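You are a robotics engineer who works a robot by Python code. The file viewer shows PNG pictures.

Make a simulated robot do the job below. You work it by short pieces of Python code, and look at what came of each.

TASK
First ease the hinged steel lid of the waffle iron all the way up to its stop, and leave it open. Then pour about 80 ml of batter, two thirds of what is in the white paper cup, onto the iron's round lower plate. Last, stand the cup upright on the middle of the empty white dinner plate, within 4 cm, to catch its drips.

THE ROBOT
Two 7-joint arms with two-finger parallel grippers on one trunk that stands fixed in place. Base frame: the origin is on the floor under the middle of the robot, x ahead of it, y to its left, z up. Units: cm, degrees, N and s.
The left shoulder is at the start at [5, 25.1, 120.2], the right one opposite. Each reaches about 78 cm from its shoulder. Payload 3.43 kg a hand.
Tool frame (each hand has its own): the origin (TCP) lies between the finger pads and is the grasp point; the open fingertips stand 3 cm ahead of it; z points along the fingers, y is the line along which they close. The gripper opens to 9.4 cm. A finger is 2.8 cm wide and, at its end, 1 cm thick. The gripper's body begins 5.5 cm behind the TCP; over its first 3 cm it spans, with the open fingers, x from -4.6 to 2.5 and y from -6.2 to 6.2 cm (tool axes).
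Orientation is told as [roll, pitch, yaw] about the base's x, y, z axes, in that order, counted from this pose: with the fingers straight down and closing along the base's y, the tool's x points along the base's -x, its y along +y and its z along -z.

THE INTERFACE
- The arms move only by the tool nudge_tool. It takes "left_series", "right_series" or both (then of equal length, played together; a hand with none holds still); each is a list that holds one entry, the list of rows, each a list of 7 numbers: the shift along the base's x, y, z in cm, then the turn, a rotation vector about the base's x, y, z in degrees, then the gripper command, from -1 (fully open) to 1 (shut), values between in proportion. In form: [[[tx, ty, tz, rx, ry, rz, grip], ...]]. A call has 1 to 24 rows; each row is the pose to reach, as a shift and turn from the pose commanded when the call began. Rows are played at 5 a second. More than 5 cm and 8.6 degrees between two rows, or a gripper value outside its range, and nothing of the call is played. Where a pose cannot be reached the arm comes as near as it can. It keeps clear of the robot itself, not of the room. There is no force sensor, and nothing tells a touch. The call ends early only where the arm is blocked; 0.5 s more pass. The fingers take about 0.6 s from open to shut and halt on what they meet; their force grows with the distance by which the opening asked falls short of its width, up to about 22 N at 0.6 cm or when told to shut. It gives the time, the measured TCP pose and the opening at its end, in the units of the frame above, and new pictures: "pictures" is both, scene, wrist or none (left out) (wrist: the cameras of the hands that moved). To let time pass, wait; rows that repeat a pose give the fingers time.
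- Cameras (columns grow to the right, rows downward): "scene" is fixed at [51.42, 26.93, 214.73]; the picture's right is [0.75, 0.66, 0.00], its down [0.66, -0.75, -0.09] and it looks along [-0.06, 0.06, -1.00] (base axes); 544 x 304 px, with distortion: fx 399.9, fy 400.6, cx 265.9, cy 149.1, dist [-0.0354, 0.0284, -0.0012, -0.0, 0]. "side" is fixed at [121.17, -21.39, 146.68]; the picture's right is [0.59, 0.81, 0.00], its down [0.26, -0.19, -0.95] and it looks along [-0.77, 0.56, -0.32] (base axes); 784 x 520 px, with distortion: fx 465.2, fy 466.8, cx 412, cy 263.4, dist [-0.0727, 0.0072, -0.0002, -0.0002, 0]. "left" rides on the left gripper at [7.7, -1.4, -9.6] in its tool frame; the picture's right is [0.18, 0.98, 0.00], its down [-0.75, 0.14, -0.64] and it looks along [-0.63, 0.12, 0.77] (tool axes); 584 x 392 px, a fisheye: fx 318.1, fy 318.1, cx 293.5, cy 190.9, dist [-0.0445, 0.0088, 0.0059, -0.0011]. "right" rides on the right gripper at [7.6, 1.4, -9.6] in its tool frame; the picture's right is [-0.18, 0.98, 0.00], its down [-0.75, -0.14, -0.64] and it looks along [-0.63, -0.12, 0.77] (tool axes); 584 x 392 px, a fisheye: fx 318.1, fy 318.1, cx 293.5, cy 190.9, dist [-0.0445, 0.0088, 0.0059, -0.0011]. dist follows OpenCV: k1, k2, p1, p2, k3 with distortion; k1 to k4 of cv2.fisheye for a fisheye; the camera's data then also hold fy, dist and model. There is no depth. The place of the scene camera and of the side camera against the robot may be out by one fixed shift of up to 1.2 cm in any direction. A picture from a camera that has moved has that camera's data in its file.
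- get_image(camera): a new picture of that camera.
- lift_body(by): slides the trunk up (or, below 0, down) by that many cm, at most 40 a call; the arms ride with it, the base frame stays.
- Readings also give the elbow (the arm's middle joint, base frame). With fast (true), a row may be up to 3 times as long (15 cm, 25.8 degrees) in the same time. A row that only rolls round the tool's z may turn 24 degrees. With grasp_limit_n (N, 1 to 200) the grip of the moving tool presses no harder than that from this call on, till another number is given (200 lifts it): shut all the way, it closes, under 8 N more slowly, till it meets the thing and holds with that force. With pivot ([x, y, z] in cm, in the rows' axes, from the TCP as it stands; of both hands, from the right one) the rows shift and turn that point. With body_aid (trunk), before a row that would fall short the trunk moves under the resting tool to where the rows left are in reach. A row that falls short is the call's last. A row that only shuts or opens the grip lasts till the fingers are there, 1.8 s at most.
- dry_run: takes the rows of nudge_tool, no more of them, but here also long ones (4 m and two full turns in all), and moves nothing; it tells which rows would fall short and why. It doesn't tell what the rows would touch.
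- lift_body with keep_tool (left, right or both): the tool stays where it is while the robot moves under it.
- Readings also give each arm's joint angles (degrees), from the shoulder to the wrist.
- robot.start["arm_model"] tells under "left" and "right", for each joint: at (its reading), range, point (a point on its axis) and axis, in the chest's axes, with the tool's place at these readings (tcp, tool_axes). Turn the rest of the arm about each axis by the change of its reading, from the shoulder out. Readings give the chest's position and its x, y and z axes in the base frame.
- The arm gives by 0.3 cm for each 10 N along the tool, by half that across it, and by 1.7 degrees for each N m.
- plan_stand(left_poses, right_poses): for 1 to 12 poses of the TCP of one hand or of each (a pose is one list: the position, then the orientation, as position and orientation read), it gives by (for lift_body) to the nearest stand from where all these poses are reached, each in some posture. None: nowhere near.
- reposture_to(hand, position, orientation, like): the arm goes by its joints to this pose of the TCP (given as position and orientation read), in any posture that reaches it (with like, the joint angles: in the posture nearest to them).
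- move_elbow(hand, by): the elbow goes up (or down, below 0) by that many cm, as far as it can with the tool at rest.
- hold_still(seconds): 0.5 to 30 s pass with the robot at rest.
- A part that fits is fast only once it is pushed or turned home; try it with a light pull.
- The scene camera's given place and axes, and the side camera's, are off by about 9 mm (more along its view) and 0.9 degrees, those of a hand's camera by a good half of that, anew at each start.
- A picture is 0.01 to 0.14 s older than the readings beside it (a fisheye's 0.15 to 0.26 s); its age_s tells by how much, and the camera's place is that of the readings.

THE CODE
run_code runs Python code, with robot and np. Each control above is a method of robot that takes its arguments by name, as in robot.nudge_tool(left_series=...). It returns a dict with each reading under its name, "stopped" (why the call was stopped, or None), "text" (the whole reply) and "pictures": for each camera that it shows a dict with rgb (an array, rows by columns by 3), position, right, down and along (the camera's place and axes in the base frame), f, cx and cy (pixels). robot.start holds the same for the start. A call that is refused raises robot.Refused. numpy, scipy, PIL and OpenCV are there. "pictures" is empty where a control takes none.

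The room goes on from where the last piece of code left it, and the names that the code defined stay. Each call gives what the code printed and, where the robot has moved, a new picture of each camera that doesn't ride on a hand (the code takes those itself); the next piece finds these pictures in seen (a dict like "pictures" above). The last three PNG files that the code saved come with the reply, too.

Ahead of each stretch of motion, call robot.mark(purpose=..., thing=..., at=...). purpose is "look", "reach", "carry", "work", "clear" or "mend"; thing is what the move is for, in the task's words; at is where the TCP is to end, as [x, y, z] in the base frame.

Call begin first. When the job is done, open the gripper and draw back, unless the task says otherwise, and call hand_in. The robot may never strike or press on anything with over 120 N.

Request:
begin()

```text
The code runs in /workdir/runs/start0.
clock: 0.0
left_position: [33.64, 38.3, 142.37]
left_orientation: [0.0, 0.0, 0.0]
left_grip_width: 9.41
left_joint angles: [160.0, -12.8, 118.3, 63.7, 26.2, 115.2, 132.1]
left_elbow: [15.76, 20.3, 147.47]
right_position: [27.93, 1.23, 142.34]
right_orientation: [0.0, -0.1, 0.0]
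right_grip_width: 9.38
right_joint angles: [158.1, -3.7, -104.2, 53.8, -22.5, 115.2, -115.1]
right_elbow: [16.53, -21.41, 147.47]
trunk travel left (down, up): [-41.7, 1.4]
chest position: [-0.07, -0.0, 120.18]
chest axes: [[1.0, 0.0, 0.0], [0.0, 1.0, 0.0], [0.0, 0.0, 1.0]]
at 0 s; pictures: scene, side
```

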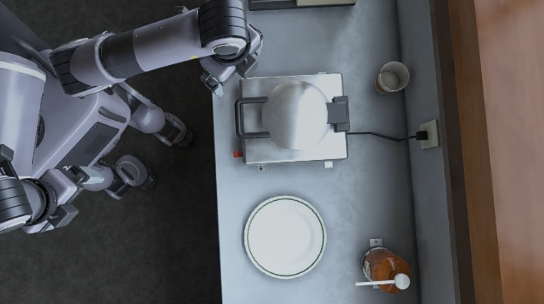

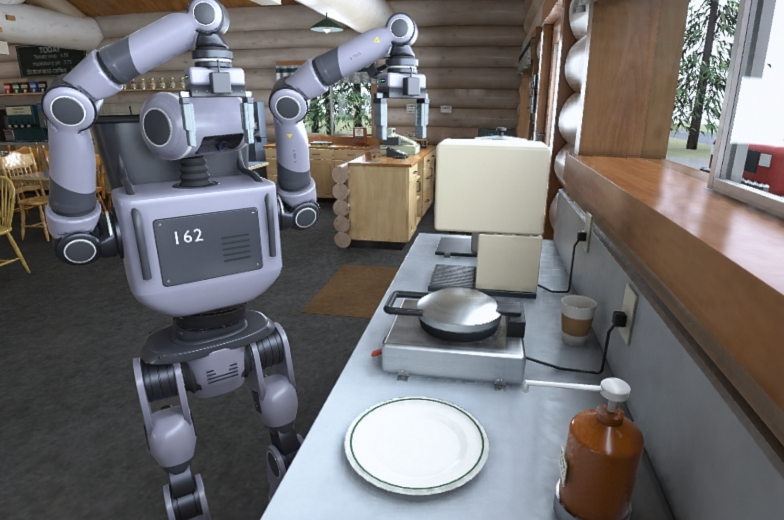

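```python
import cv2, json
from PIL import Image
print(robot.start.keys())
print(robot.start['text'])
print(robot.start['arm_model'])
P=robot.start['pictures']
for k,v in P.items():
    print(k,{a:b for a,b in v.items() if a!='rgb'})
def up(img,box,s,fn):
    x0,y0,x1,y1=box
    im=Image.fromarray(img).crop(box).resize((int((x1-x0)*s),int((y1-y0)*s)),Image.BICUBIC); im.save(fn)
up(P['scene']['rgb'],(200,0,480,304),4,'a.png')
up(P['side']['rgb'],(330,220,680,520),3.5,'b.png')
```

```text
dict_keys(['stopped', 'text', 'clock', 'left_position', 'left_orientation', 'left_grip_width', 'left_joint angles', 'left_elbow', 'right_position', 'right_orientation', 'right_grip_width', 'right_joint angles', 'right_elbow', 'trunk travel left (down, up)', 'chest position', 'chest axes', 'pictures', 'arm_model'])
clock: 0.0
left_position: [33.64, 38.3, 142.37]
left_orientation: [0.0, 0.0, 0.0]
left_grip_width: 9.41
left_joint angles: [160.0, -12.8, 118.3, 63.7, 26.2, 115.2, 132.1]
left_elbow: [15.76, 20.3, 147.47]
right_position: [27.93, 1.23, 142.34]
right_orientation: [0.0, -0.1, 0.0]
right_grip_width: 9.38
right_joint angles: [158.1, -3.7, -104.2, 53.8, -22.5, 115.2, -115.1]
right_elbow: [16.53, -21.41, 147.47]
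trunk travel left (down, up): [-41.7, 1.4]
chest position: [-0.07, -0.0, 120.18]
chest axes: [[1.0, 0.0, 0.0], [0.0, 1.0, 0.0], [0.0, 0.0, 1.0]]
{'left': {'at': [160.01, -12.83, 118.31, 63.68, 26.23, 115.16, 132.13], 'range': [[-66.0, 170.0], [-23.0, 147.0], [-147.0, 147.0], [2.0, 144.0], [-164.0, 164.0], [-115.0, 115.0], [-172.0, 172.0]], 'point': [[5.0, 18.67, 0.0], [5.0, 25.11, 0.0], [7.98, 23.13, 8.18], [15.94, 20.22, 27.31], [21.68, 25.25, 32.86], [33.57, 38.39, 41.19], [33.57, 38.39, 35.69]], 'axis': [[0.0, -1.0, 0.0], [-0.9398, 0.0, 0.3418], [-0.3332, 0.2221, -0.9163], [-0.7914, 0.4624, 0.3999], [-0.6072, -0.671, -0.4256], [-0.7415, 0.671, -0.0001], [-0.0004, -0.0004, 1.0]], 'slides': [False, False, False, False, False, False, False], 'tcp': [33.58, 38.39, 22.19], 'tool_axes': [[-1.0, 0.0002, -0.0004], [0.0002, 1.0, 0.0004], [0.0004, 0.0004, -1.0]]}, 'right': {'at': [158.12, -3.68, -104.19, 53.82, -22.52, 115.16, -115.11], 'range': [[-66.0, 170.0], [-23.0, 147.0], [-147.0, 147.0], [2.0, 144.0], [-164.0, 164.0], [-115.0, 115.0], [-172.0, 172.0]], 'point': [[5.0, -18.67, 0.0], [5.0, -25.11, 0.0], [8.32, -24.54, 8.27], [16.48, -21.27, 27.26], [20.38, -14.76, 32.86], [27.91, 1.27, 41.21], [27.91, 1.28, 35.71]], 'axis': [[0.0, -1.0, 0.0], [0.928, 0.0, -0.3726], [0.3719, 0.0641, 0.9261], [-0.9055, 0.2446, 0.3467], [0.3844, 0.8188, 0.4264], [-0.9052, 0.4249, 0.0003], [0.0004, 0.0014, -1.0]], 'slides': [False, False, False, False, False, False, False], 'tcp': [27.91, 1.3, 22.21], 'tool_axes': [[-1.0, 0.0007, -0.0004], [0.0007, 1.0, 0.0014], [0.0004, 0.0014, -1.0]]}}
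scene {'position': array([ 51.42,  26.93, 214.73]), 'right': array([0.748 , 0.6636, 0.    ]), 'down': array([ 0.6612, -0.7453, -0.085 ]), 'along': array([-0.0564,  0.0636, -0.9964]), 'f': 399.9, 'cx': 265.9, 'cy': 149.1, 'fy': 400.6, 'dist': array([-0.0354,  0.0284, -0.0012, -0.    ,  0.    ]), 'model': 'radial', 'age_s': 0.049}
right {'position': array([ 20.3 ,   2.65, 152.09]), 'right': array([1.826e-01, 9.832e-01, 9.000e-04]), 'down': array([ 0.7536, -0.1405,  0.6422]), 'along': array([ 0.6315, -0.1165, -0.7665]), 'f': 318.1, 'cx': 293.5, 'cy': 190.9, 'fy': 318.1, 'dist': array([-0.0445,  0.0088,  0.0059, -0.0011]), 'model': 'fisheye', 'age_s': 0.187}
left {'position': array([ 25.87,  36.96, 152.13]), 'right': array([-0.1828,  0.9831, -0.    ]), 'down': array([0.7533, 0.1401, 0.6427]), 'along': array([ 0.6319,  0.1174, -0.7662]), 'f': 318.1, 'cx': 293.5, 'cy': 190.9, 'fy': 318.1, 'dist': array([-0.0445,  0.0088,  0.0059, -0.0011]), 'model': 'fisheye', 'age_s': 0.187}
side {'position': array([121.17, -21.39, 146.68]), 'right': array([0.5874, 0.8093, 0.    ]), 'down': array([ 0.2623, -0.1904, -0.946 ]), 'along': array([-0.7656,  0.5557, -0.3241]), 'f': 465.2, 'cx': 412.0, 'cy': 263.4, 'fy': 466.8, 'dist': array([-0.0727,  0.0072, -0.0002, -0.0002,  0.    ]), 'model': 'radial', 'age_s': 0.033}
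at 0 s; pictures: a.png, b.png
```

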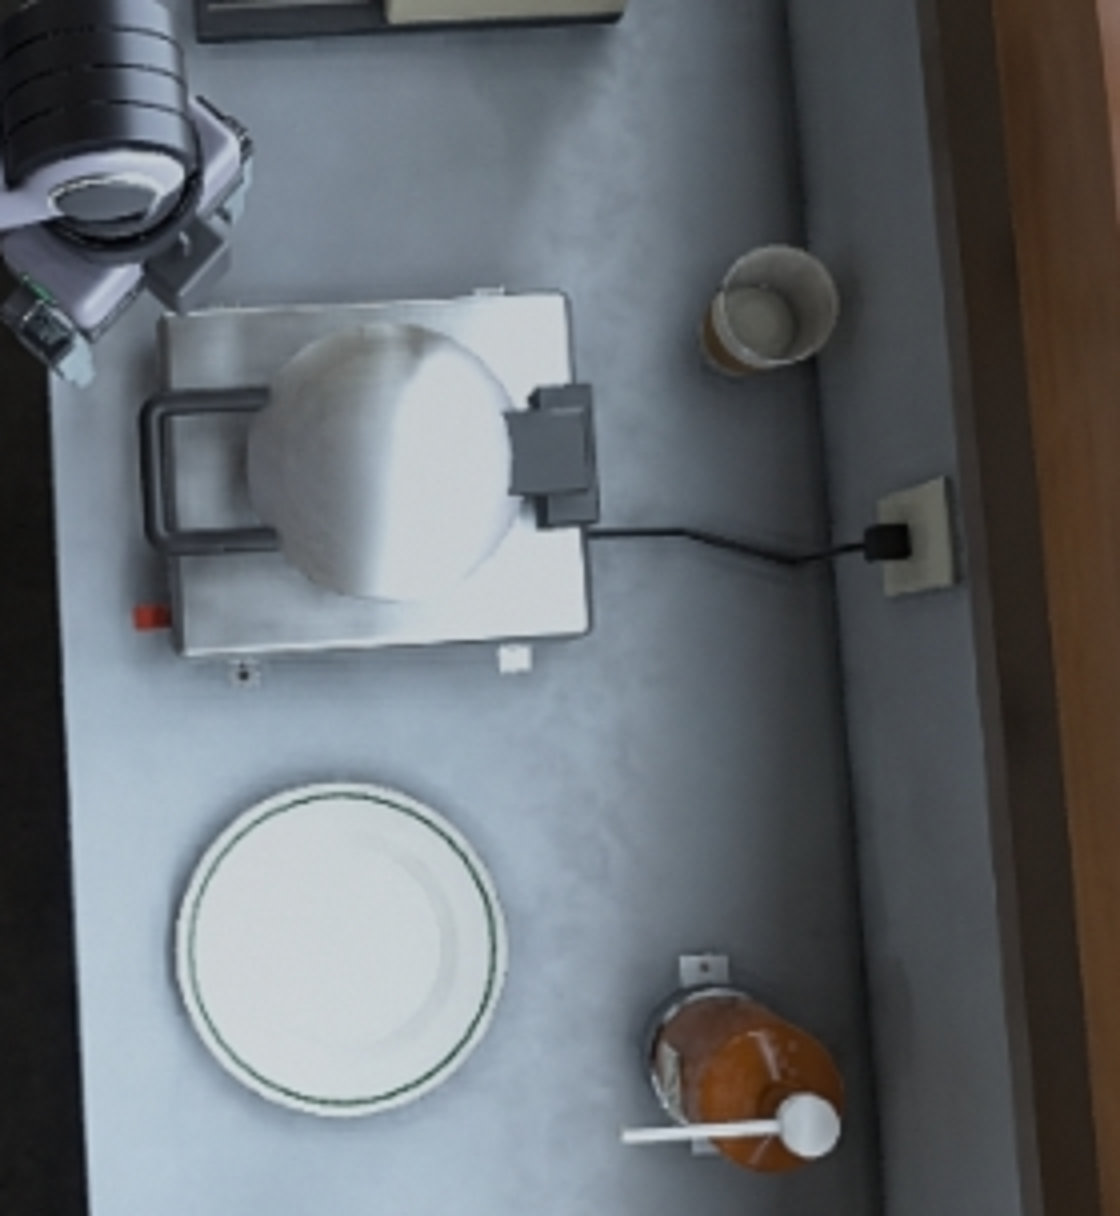

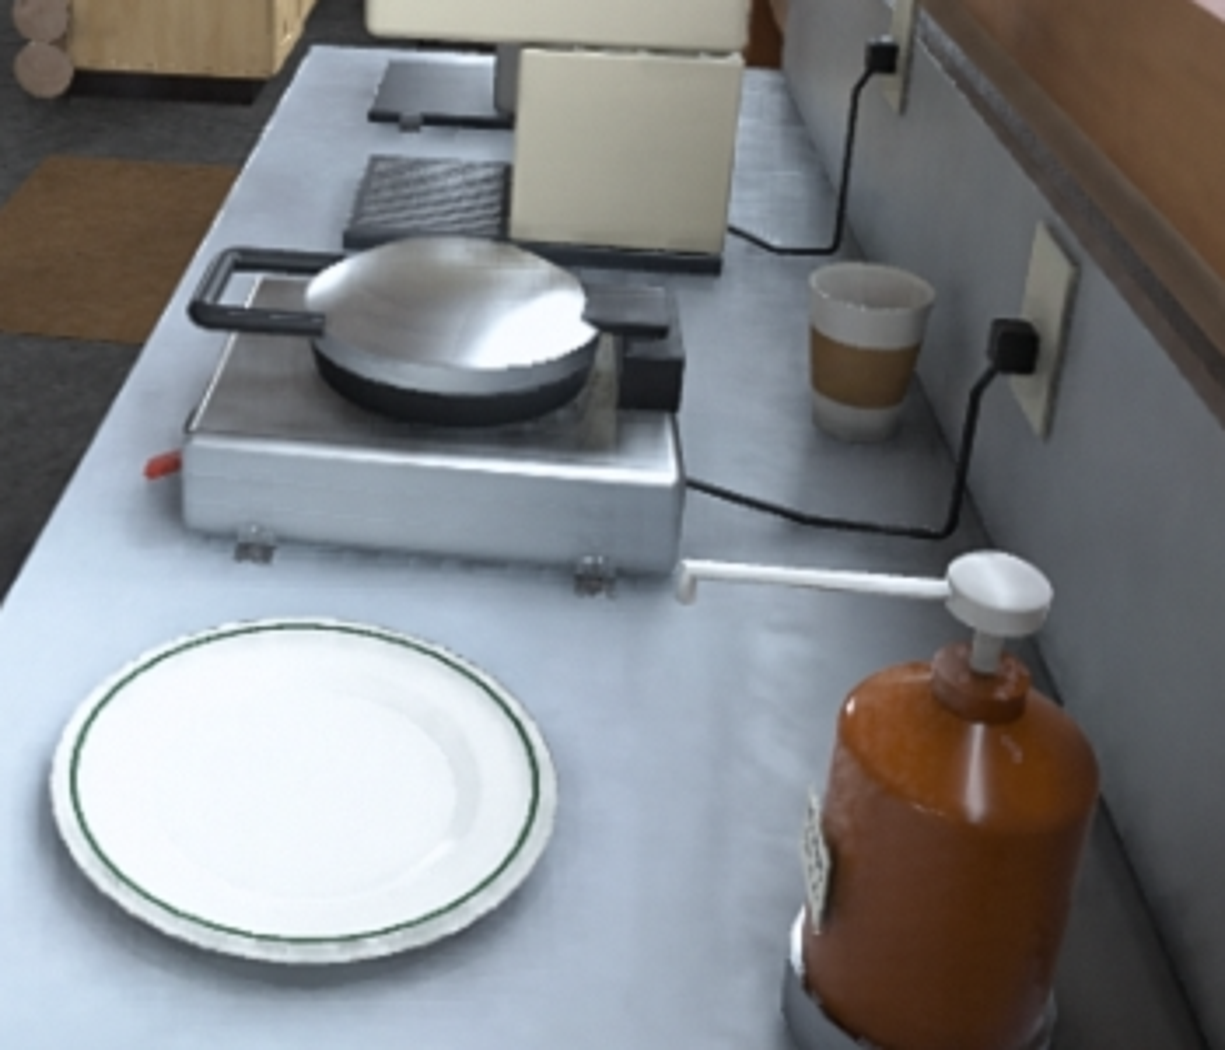

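```python
from scipy.spatial.transform import Rotation as Rot
def K(c): return np.array([[c['f'],0,c['cx']],[0,c.get('fy',c['f']),c['cy']],[0,0,1.]])
def RC(c): return np.array([c['right'],c['down'],c['along']])
def ray(c,uv):
    p=np.array([[uv]],float)
    if c['model']=='fisheye': n=cv2.fisheye.undistortPoints(p,K(c),np.array(c['dist']))[0,0]
    else: n=cv2.undistortPoints(p,K(c),np.array(c['dist']))[0,0]
    d=RC(c).T@np.array([n[0],n[1],1]); return np.array(c['position'],float),d/np.linalg.norm(d)
def proj(c,X):
    X=np.atleast_2d(np.array(X,float)); Y=(RC(c)@(X-c['position']).T).T
    if c['model']=='fisheye': return cv2.fisheye.projectPoints(Y[None],np.zeros(3),np.zeros(3),K(c),np.array(c['dist']))[0][0]
    return cv2.projectPoints(Y,np.zeros(3),np.zeros(3),K(c),np.array(c['dist']))[0][:,0]
def tri(*obs):
    A=np.zeros((3,3));b=np.zeros(3);R=[]
    for c,uv in obs:
        o,d=ray(c,uv);M=np.eye(3)-np.outer(d,d);A+=M;b+=M@o;R.append((o,M))
    X=np.linalg.solve(A,b);return X.round(2),[round(float(np.linalg.norm(M@(X-o))),2) for o,M in R]
def onz(c,uv,z):
    o,d=ray(c,uv);return (o+d*(z-o[2])/d[2]).round(2)
sc=P['scene'];sd=P['side']
A=lambda x,y:(200+(x+.5)/4-.5,(y+.5)/4-.5)
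B=lambda x,y:(330+(x+.5)/3.5-.5,220+(y+.5)/3.5-.5)
pts={'base top front-right':((181,654),(186,435)),'base top back-right':((588,633),(675,470)),'base top FL':((163,317),(261,277)),
'switch':((137,617),(148,470)),'handle corner R':((155,540),(200,312)),'handle corner L':((150,402),(232,257)),
'cup rim c':((779,305),(872,287)),'plate c':((341,948),(303,778)),'pump top':((808,1125),(1000,578)),'spout':((625,1136),(684,568)),
'foot1':((244,676),(254,550)),'foot2':((515,660),(594,580)),'plug':((886,541),(1012,345)),'hinge top R back':((586,490),(667,321))}
for k,(a,b) in pts.items(): print(k,tri((sc,A(*a)),(sd,B(*b))))
Image.fromarray(P['left']['rgb']).resize((1168,784),Image.BICUBIC).save('a.png')
Image.fromarray(P['right']['rgb']).resize((1168,784),Image.BICUBIC).save('b.png')
```

```text
base top front-right (array([42.86, 27.31, 96.28]), [0.08, 0.08])
base top back-right (array([64.52, 48.57, 96.54]), [0.22, 0.22])
base top FL (array([25.02, 45.46, 96.38]), [0.25, 0.25])
switch (array([38.08, 27.21, 91.55]), [0.1, 0.1])
handle corner R (array([ 36.53,  32.32, 101.15]), [0.32, 0.32])
handle corner L (array([ 29.59,  39.56, 101.04]), [0.36, 0.36])
cup rim c (array([59.04, 75.69, 99.66]), [0.21, 0.21])
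plate c (array([66.8 , 18.73, 89.87]), [0.22, 0.22])
pump top (array([ 94.13,  31.58, 111.18]), [0.46, 0.46])
spout (array([ 85.78,  23.24, 110.63]), [0.27, 0.27])
foot1 (array([47.24, 29.38, 89.29]), [0.16, 0.16])
foot2 (array([62.39, 44.46, 89.22]), [0.2, 0.2])
plug (array([ 75.26,  66.01, 104.  ]), [0.28, 0.28])
hinge top R back (array([ 57.24,  55.29, 101.91]), [0.29, 0.29])
at 0 s; pictures: a.png, b.png
```

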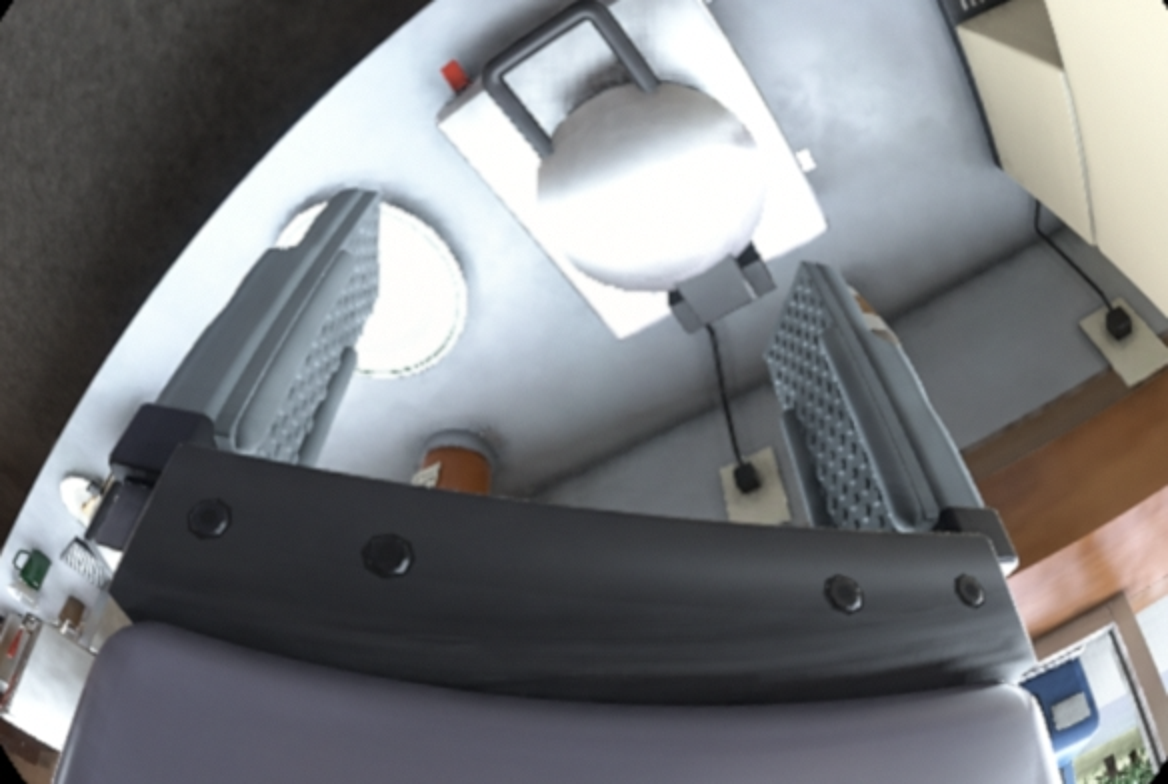

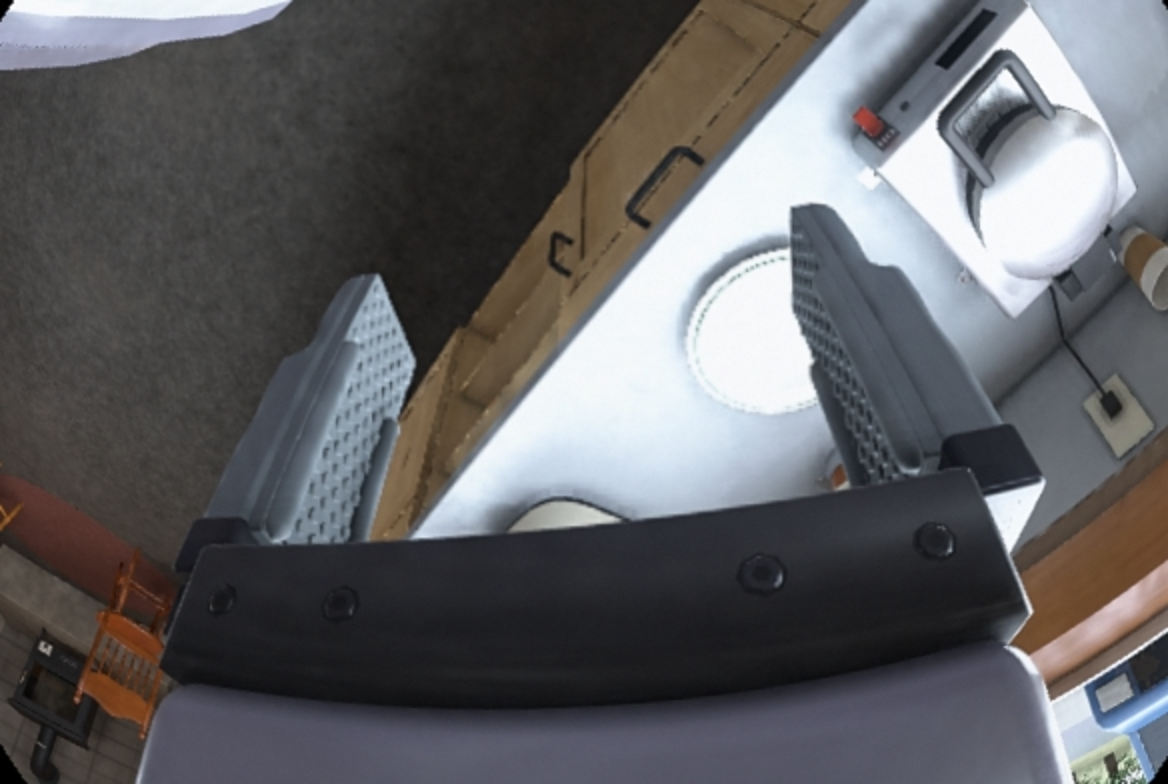

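```python
def crop(img,box,s,fn,grid=10):
    x0,y0,x1,y1=box
    im=np.array(Image.fromarray(img).crop(box).resize((int((x1-x0)*s),int((y1-y0)*s)),Image.BICUBIC))
    if grid:
        for x in range((x0//grid+1)*grid,x1,grid):
            X=int((x-x0+.5)*s); cv2.line(im,(X,0),(X,8),(255,255,0),1); cv2.putText(im,str(x),(X-12,20),0,.38,(255,0,0),1)
        for y in range((y0//grid+1)*grid,y1,grid):
            Y=int((y-y0+.5)*s); cv2.line(im,(0,Y),(8,Y),(255,255,0),1); cv2.putText(im,str(y),(10,Y+4),0,.38,(255,0,0),1)
    Image.fromarray(im).save(fn); return im
def avg(cam,n=6):
    cs=[robot.get_image(camera=cam)['pictures'][cam] for i in range(n)]
    c=dict(cs[-1]); c['rgb']=np.mean([k['rgb'].astype(float) for k in cs],0).round().astype(np.uint8); return c
S0={k:avg(k) for k in ['scene','side','left','right']}
crop(S0['side']['rgb'],(370,270,540,400),7,'a.png')
crop(S0['scene']['rgb'],(225,60,365,180),8,'b.png')
crop(S0['left']['rgb'],(210,0,430,180),5.5,'c.png')
```

```text
at 0 s; pictures: a.png, b.png, c.png
```

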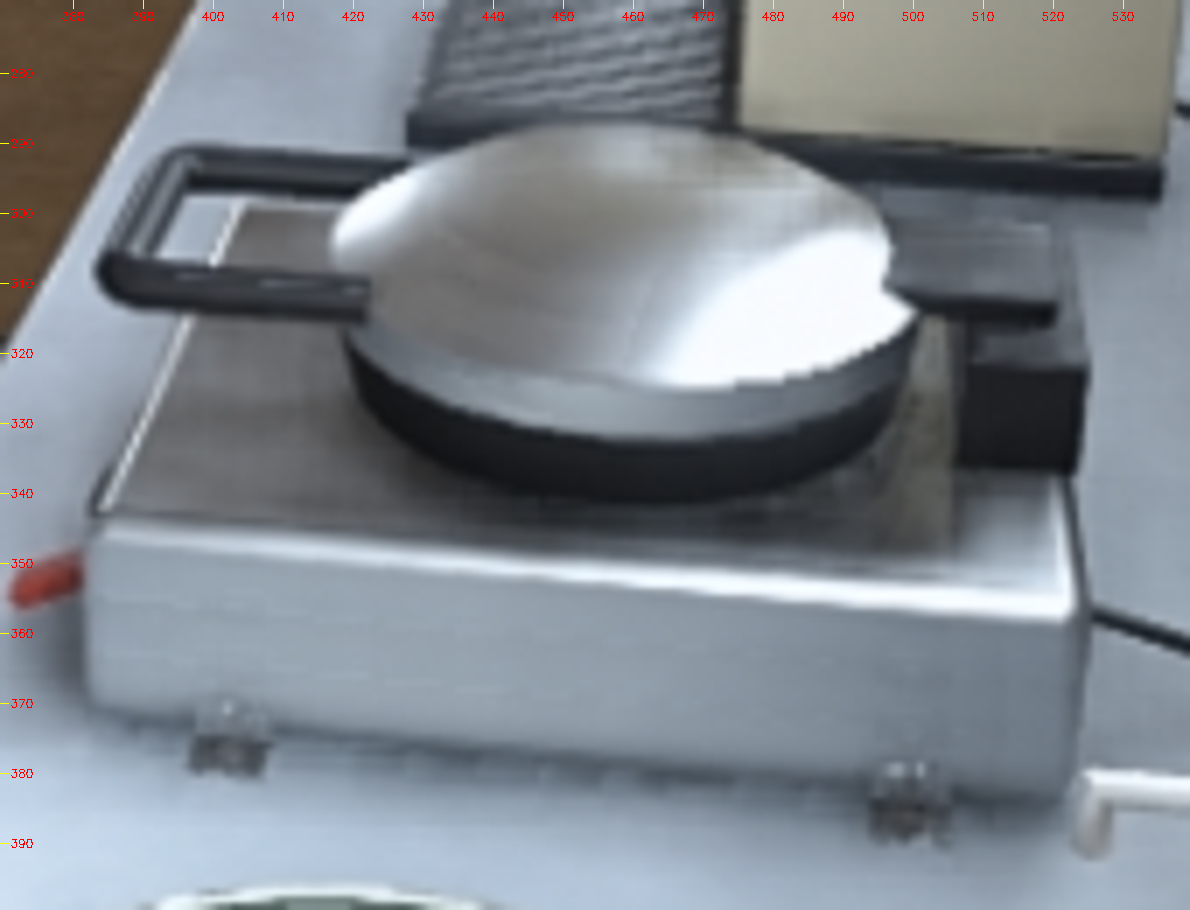

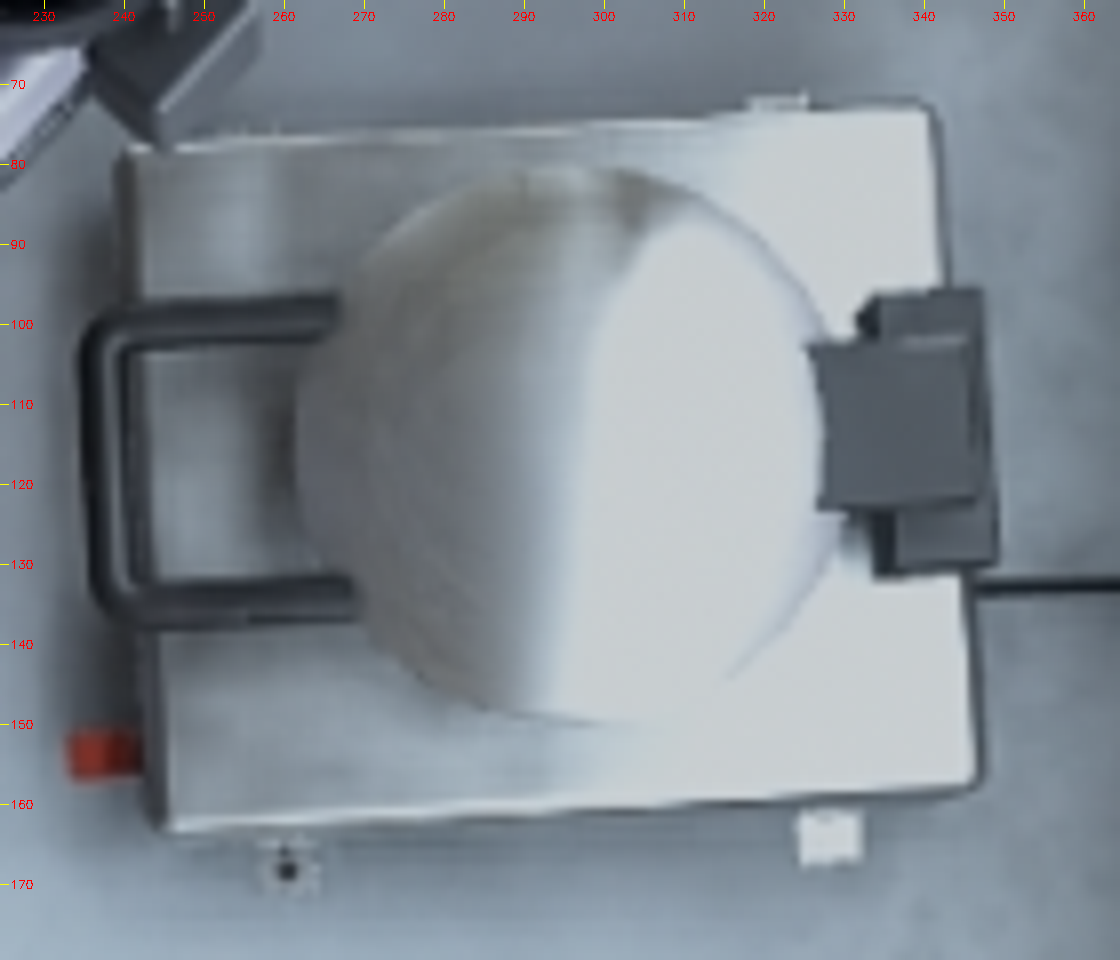

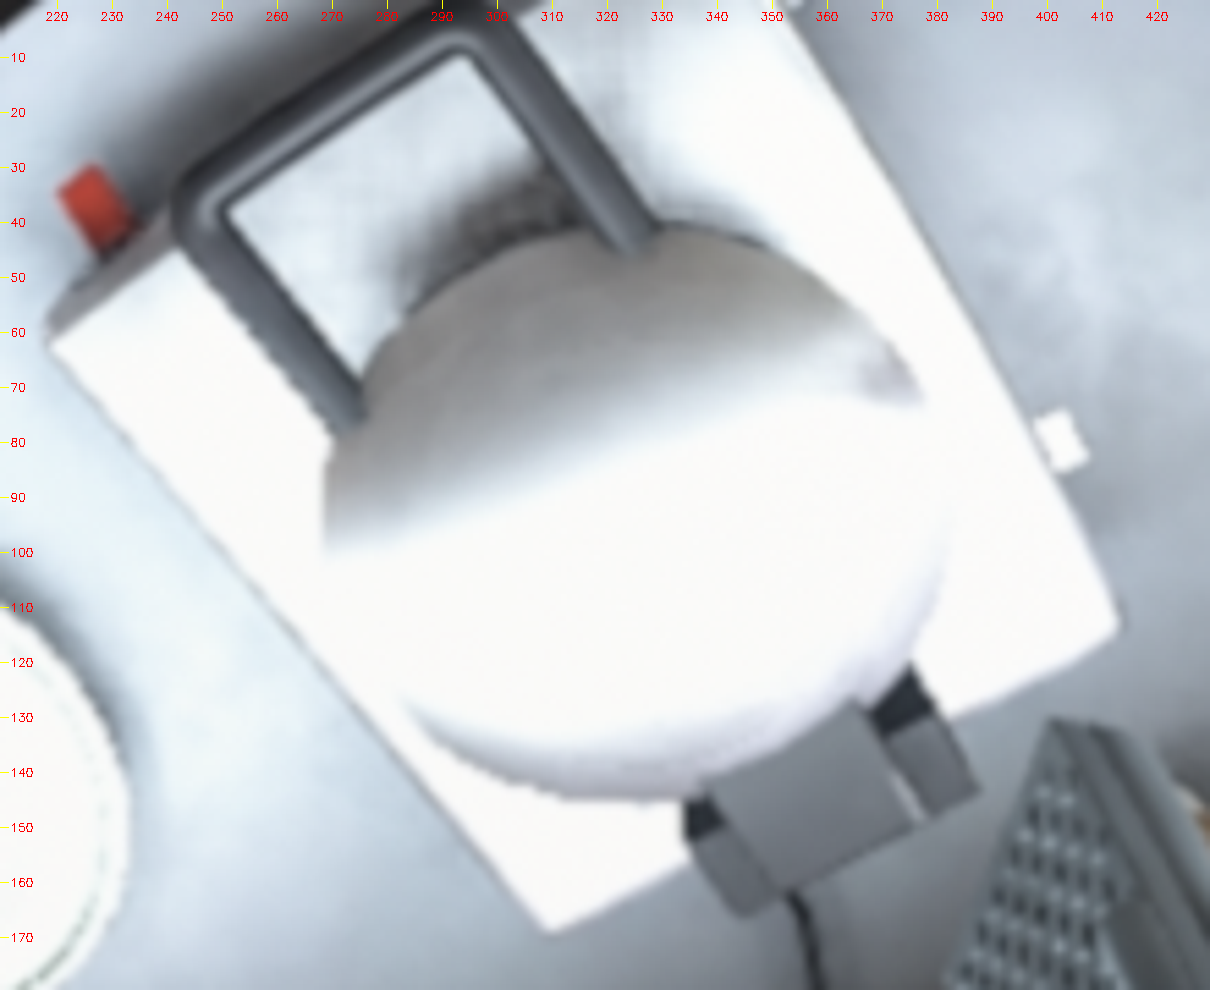

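```python
crop(S0['right']['rgb'],(400,0,584,180),6,'a.png')
crop(S0['side']['rgb'],(540,275,640,365),10,'b.png')
crop(S0['scene']['rgb'],(355,45,445,160),9,'c.png')
```

```text
at 0 s; pictures: a.png, b.png, c.png
```

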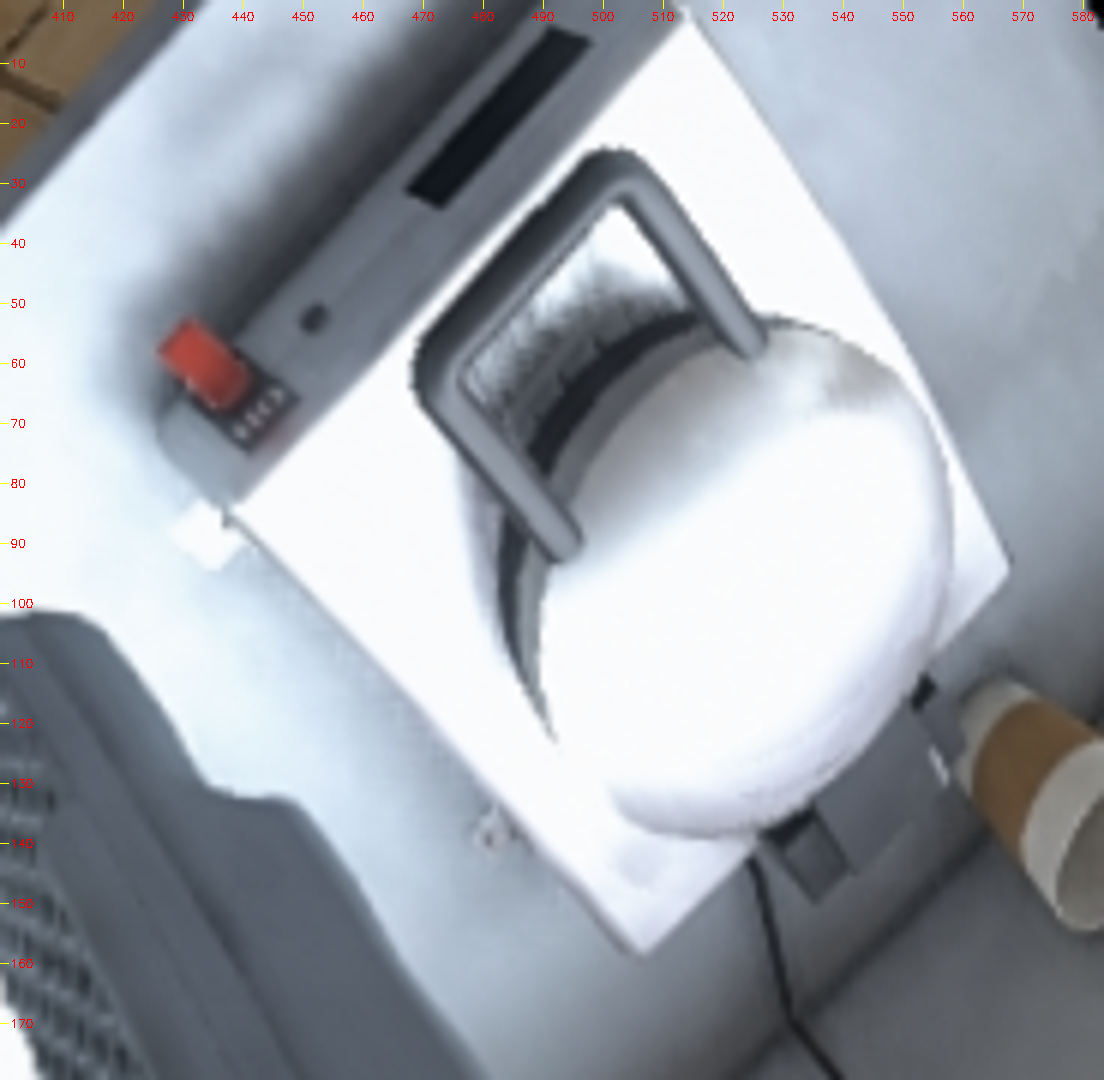

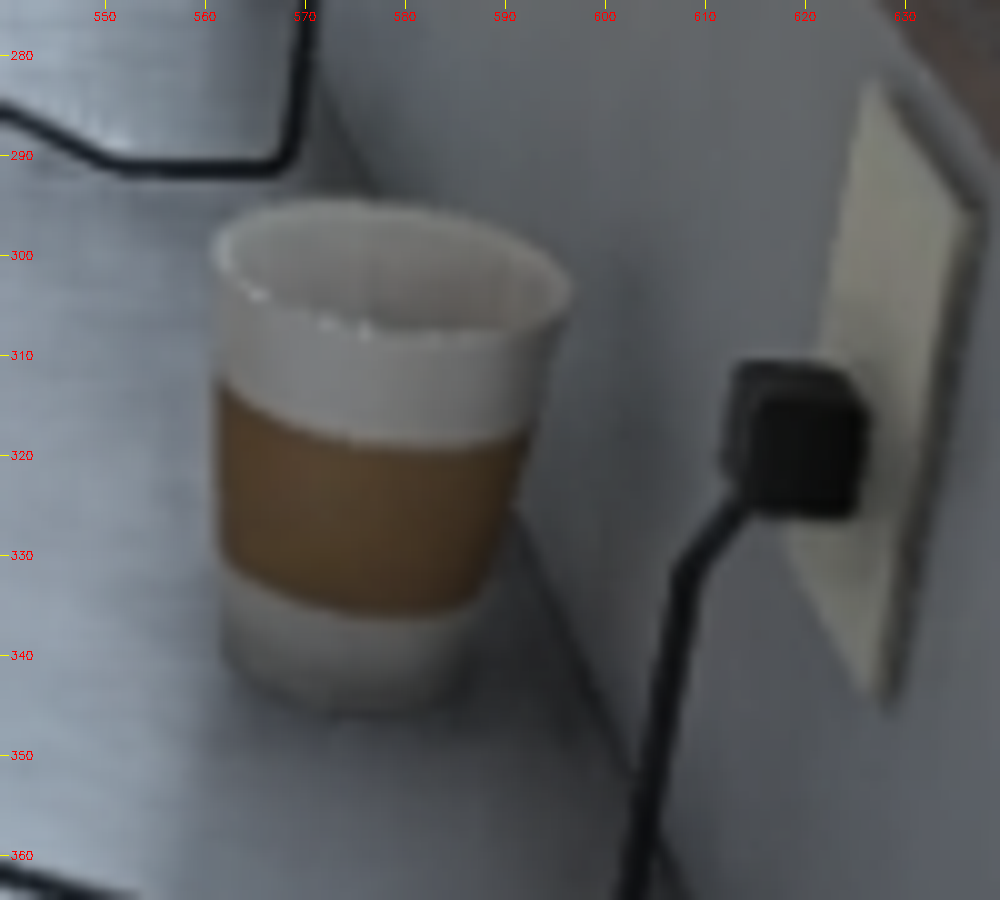

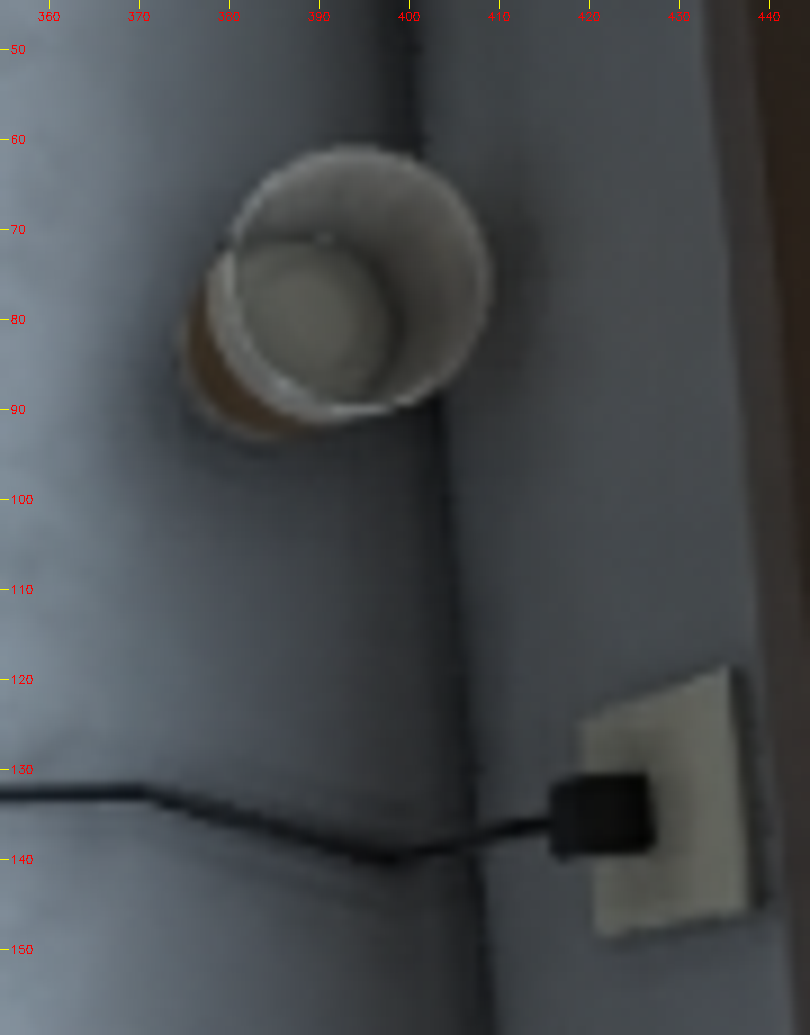

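```python
from scipy.optimize import least_squares
cv={'side':lambda x,y:(370+x/7-.5,270+y/7-.5),'scene':lambda x,y:(225+x/8-.5,60+y/8-.5),'left':lambda x,y:(210+x/5.5-.5,y/5.5-.5),'right':lambda x,y:(400+x/6-.5,y/6-.5)}
raw={'bFR':dict(side=(103,522),scene=(165,830),left=(47,344),right=(228,512)),
'bBR':dict(side=(1078,605),scene=(978,787),left=(551,933),right=(643,955)),
'bBL':dict(scene=(930,105),left=(1119,628),right=(1010,570)),
'bFL':dict(side=(240,202),scene=(128,150),right=(688,15)),
'hR':dict(side=(122,282),scene=(120,605),left=(200,212),right=(437,377)),
'hL':dict(side=(185,168),scene=(105,322),left=(462,28),right=(612,172)),
'kBR':dict(side=(1088,365),scene=(998,563),left=(745,920),right=(818,906)),
'kBL':dict(scene=(982,288),left=(981,791)),
'kFR':dict(side=(968,362),scene=(897,568),left=(688,842),right=(775,848)),
'aBR':dict(side=(1056,298),scene=(975,499),left=(780,895),right=(858,875)),
'aBL':dict(side=(1050,225),scene=(966,338),left=(915,826)),
'sw':dict(side=(18,585),scene=(68,757),left=(76,178),right=(176,338)),
'f2':dict(side=(908,815),scene=(830,838),right=(492,832)),
'f1':dict(side=(228,755),scene=(288,870),right=(207,537)),
'f3':dict(left=(1062,441),scene=(778,112)),
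}
OB={k:{c:cv[c](*p) for c,p in v.items()} for k,v in raw.items()}
OB['plug']=dict(side=(619.2,318),scene=(421.3,134.8),left=(373.5,238.5),right=(555.5,201.5))
OB['cord']=dict(side=(601,371.5),scene=(398,139.8),right=(531.7,169.5))
def adj(c,p):
    d=dict(c);R=Rot.from_rotvec(np.radians(p[3:6])).as_matrix()
    d['position']=np.array(c['position'])+p[:3]
    for k in('right','down','along'): d[k]=R@c[k]
    return d
names=list(OB);cams=['scene','side','left','right']
X0=np.array([tri(*[(S0[c],p) for c,p in OB[k].items()])[0] for k in names])
sig={'scene':(.6,.55),'side':(.6,.55),'left':(.3,.3),'right':(.3,.3)}
def res(x):
    C={c:adj(S0[c],x[6*i:6*i+6]) for i,c in enumerate(cams)};X=x[24:].reshape(-1,3);r=[]
    for k,Xk in zip(names,X):
        for c,p in OB[k].items(): r+=list((proj(C[c],Xk)[0]-p)/0.7)
    for i,c in enumerate(cams): r+=list(x[6*i:6*i+3]/sig[c][0])+list(x[6*i+3:6*i+6]/sig[c][1])
    return np.array(r)
o=least_squares(res,np.r_[np.zeros(24),X0.ravel()],loss='soft_l1')
print(o.x[:24].reshape(4,6).round(2)); X=dict(zip(names,o.x[24:].reshape(-1,3)))
C0={c:adj(S0[c],o.x[6*i:6*i+6]) for i,c in enumerate(cams)}
for k in names: print(k,X[k].round(2),{c:(proj(C0[c],X[k])[0]-p).round(1).tolist() for c,p in OB[k].items()})
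for a,b in[('bFR','bBR'),('bFL','bBL'),('bFR','bFL'),('bBR','bBL'),('hR','hL'),('kBR','kBL')]:
    d=X[b]-X[a];print(a,b,np.linalg.norm(d).round(2),np.degrees(np.arctan2(d[1],d[0])).round(2))
crop(S0['side']['rgb'],(120,60,460,200),3.5,'a.png')
im=crop(S0['scene']['rgb'],(180,20,280,110),10,'b.png')
for h,pp in(('left',robot.start['left_position']),('right',robot.start['right_position'])):
    for s in(-1,1):
        T=np.array(pp)+[0,s*5.2,-3];print(h,s,proj(C0['scene'],T).round(1),proj(C0['side'],T).round(1))
```

```text
[[ 0.13 -0.1  -0.42 -0.2  -0.49  0.33]
 [ 0.   -0.03 -0.07  0.22 -0.09  0.27]
 [ 0.06  0.13  0.08  0.15 -0.03 -0.08]
 [-0.1  -0.1   0.02 -0.23  0.06 -0.01]]
bFR [44.12 26.68 96.93] {'side': [-0.1, 0.3], 'scene': [-0.1, 0.1], 'left': [-0.2, -0.1], 'right': [0.6, 0.0]}
bBR [65.15 48.08 96.7 ] {'side': [-0.1, 0.1], 'scene': [-0.2, -0.9], 'left': [0.2, 0.2], 'right': [-0.7, 0.4]}
bBL [47.33 65.76 96.9 ] {'scene': [-0.2, 0.6], 'left': [0.3, 0.3], 'right': [0.1, -0.3]}
bFL [26.23 44.46 97.3 ] {'side': [0.4, -0.3], 'scene': [0.0, 0.3], 'right': [-0.1, -0.2]}
hR [ 37.87  31.67 101.63] {'side': [0.6, -0.2], 'scene': [0.2, -0.4], 'left': [-0.3, 0.0], 'right': [-0.4, -0.2]}
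hL [ 31.1   38.24 101.72] {'side': [-1.1, 0.2], 'scene': [-0.0, 2.1], 'left': [0.4, -0.1], 'right': [0.4, 0.1]}
kBR [ 60.09  53.81 101.15] {'side': [0.3, -0.3], 'scene': [0.4, -0.5], 'left': [-0.7, -0.1], 'right': [-0.2, -0.3]}
kBL [ 53.16  60.9  100.85] {'scene': [0.1, -0.2], 'left': [-0.2, -0.0]}
kFR [ 57.43  51.09 100.82] {'side': [0.1, 0.4], 'scene': [-0.5, -0.2], 'left': [-0.2, 0.0], 'right': [0.8, 0.2]}
aBR [ 57.92  54.48 102.44] {'side': [0.0, -0.0], 'scene': [-0.0, 0.0], 'left': [0.1, -0.1], 'right': [-0.1, 0.1]}
aBL [ 54.06  58.37 102.63] {'side': [-0.2, 0.0], 'scene': [-0.0, 0.8], 'left': [0.6, 0.1]}
sw [39.26 26.35 92.63] {'side': [-0.2, -0.1], 'scene': [0.2, -0.1], 'left': [0.1, 0.3], 'right': [-0.2, -0.2]}
f2 [62.98 43.73 89.78] {'side': [-0.1, 0.3], 'scene': [-0.6, -0.3], 'right': [0.4, 0.5]}
f1 [48.15 28.71 89.89] {'side': [0.2, 0.0], 'scene': [-0.4, -0.2], 'right': [-0.1, 0.1]}
f3 [42.71 63.92 90.13] {'left': [0.1, -0.0], 'scene': [-0.0, 0.1]}
plug [ 75.71  65.14 104.89] {'side': [0.1, -0.3], 'scene': [0.3, 0.1], 'left': [-0.1, -0.4], 'right': [-0.1, -0.0]}
cord [74.31 63.78 91.74] {'side': [-0.2, -0.2], 'scene': [0.7, 0.1], 'right': [-0.3, -0.3]}
bFR bBR 30.0 45.5
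bFL bBL 29.98 45.28
bFR bFL 25.22 135.18
bBR bBL 25.11 135.22
hR hL 9.43 135.85
kBR kBL 9.92 134.34
left -1 [[216.2  92. ]] [[380.2 140.3]]
left 1 [[252.8  52.2]] [[419.  138.5]]
right -1 [[ 59.9 218. ]] [[192.4 148.3]]
right 1 [[ 98.1 176.5]] [[248.5 145. ]]
at 0 s; pictures: a.png, b.png
```

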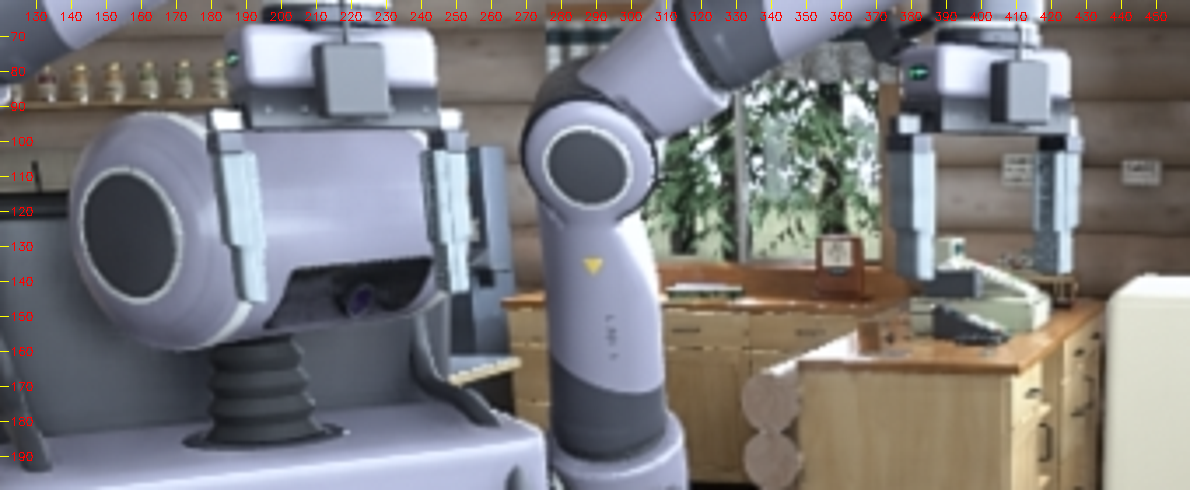

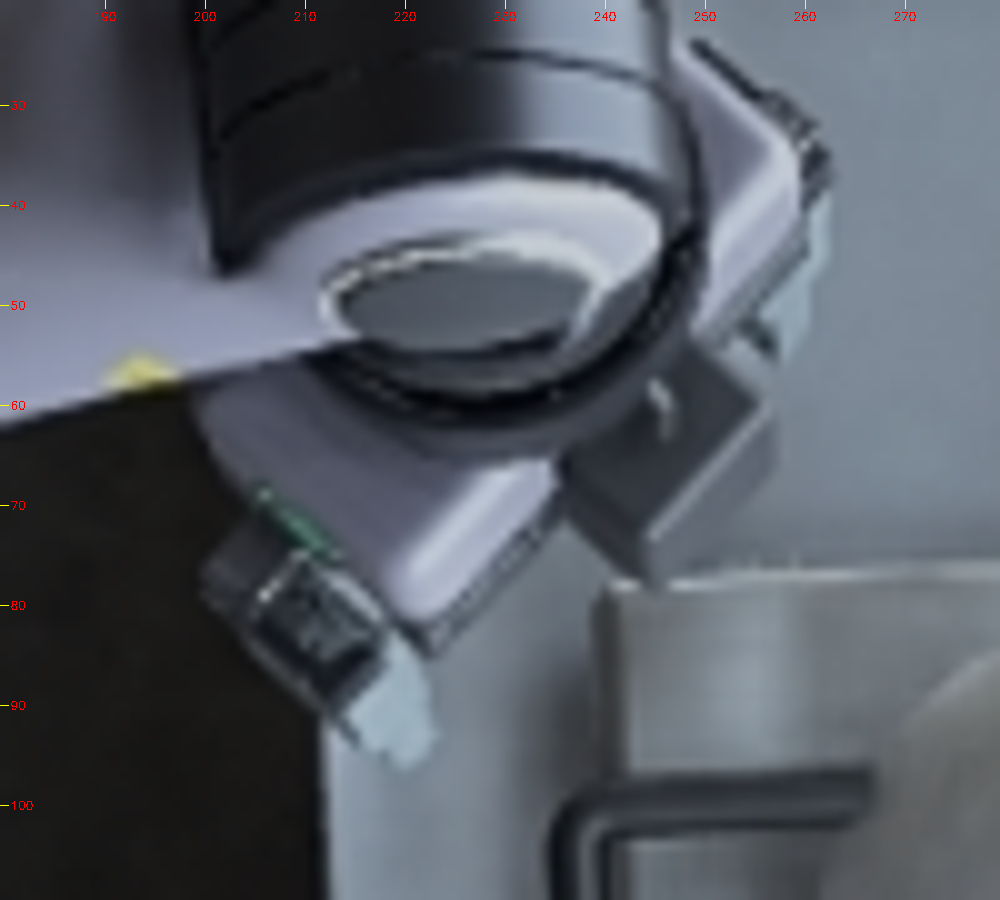

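```python
def boxpts(T,hx,hy): return np.array([T+[a*hx,b*hy,0] for a,b in((-1,-1),(1,-1),(1,1),(-1,1))])
def draw(c,box,s,polys,fn,grid=10,col=(0,255,0),closed=True):
    im=crop(c['rgb'],box,s,fn,grid)
    for Q in polys:
        q=(proj(c,Q)-box[:2]+.5)*s
        if len(q)==1: cv2.drawMarker(im,tuple(int(t) for t in q[0]),col,0,12,1)
        else: cv2.polylines(im,[q.round().astype(np.int32)],closed,col,1)
    Image.fromarray(im).save(fn);return im
tips=[boxpts(np.array(robot.start[h+'_position'])+[0,s*5.2,-3],1.0,.5) for h in('left','right') for s in(-1,1)]
draw(C0['side'],(365,90,440,150),14,tips,'a.png')
draw(C0['side'],(175,90,265,155),13,tips,'b.png')
draw(C0['scene'],(0,140,130,260),9,tips,'c.png')
```

```text
at 0 s; pictures: a.png, b.png, c.png
```

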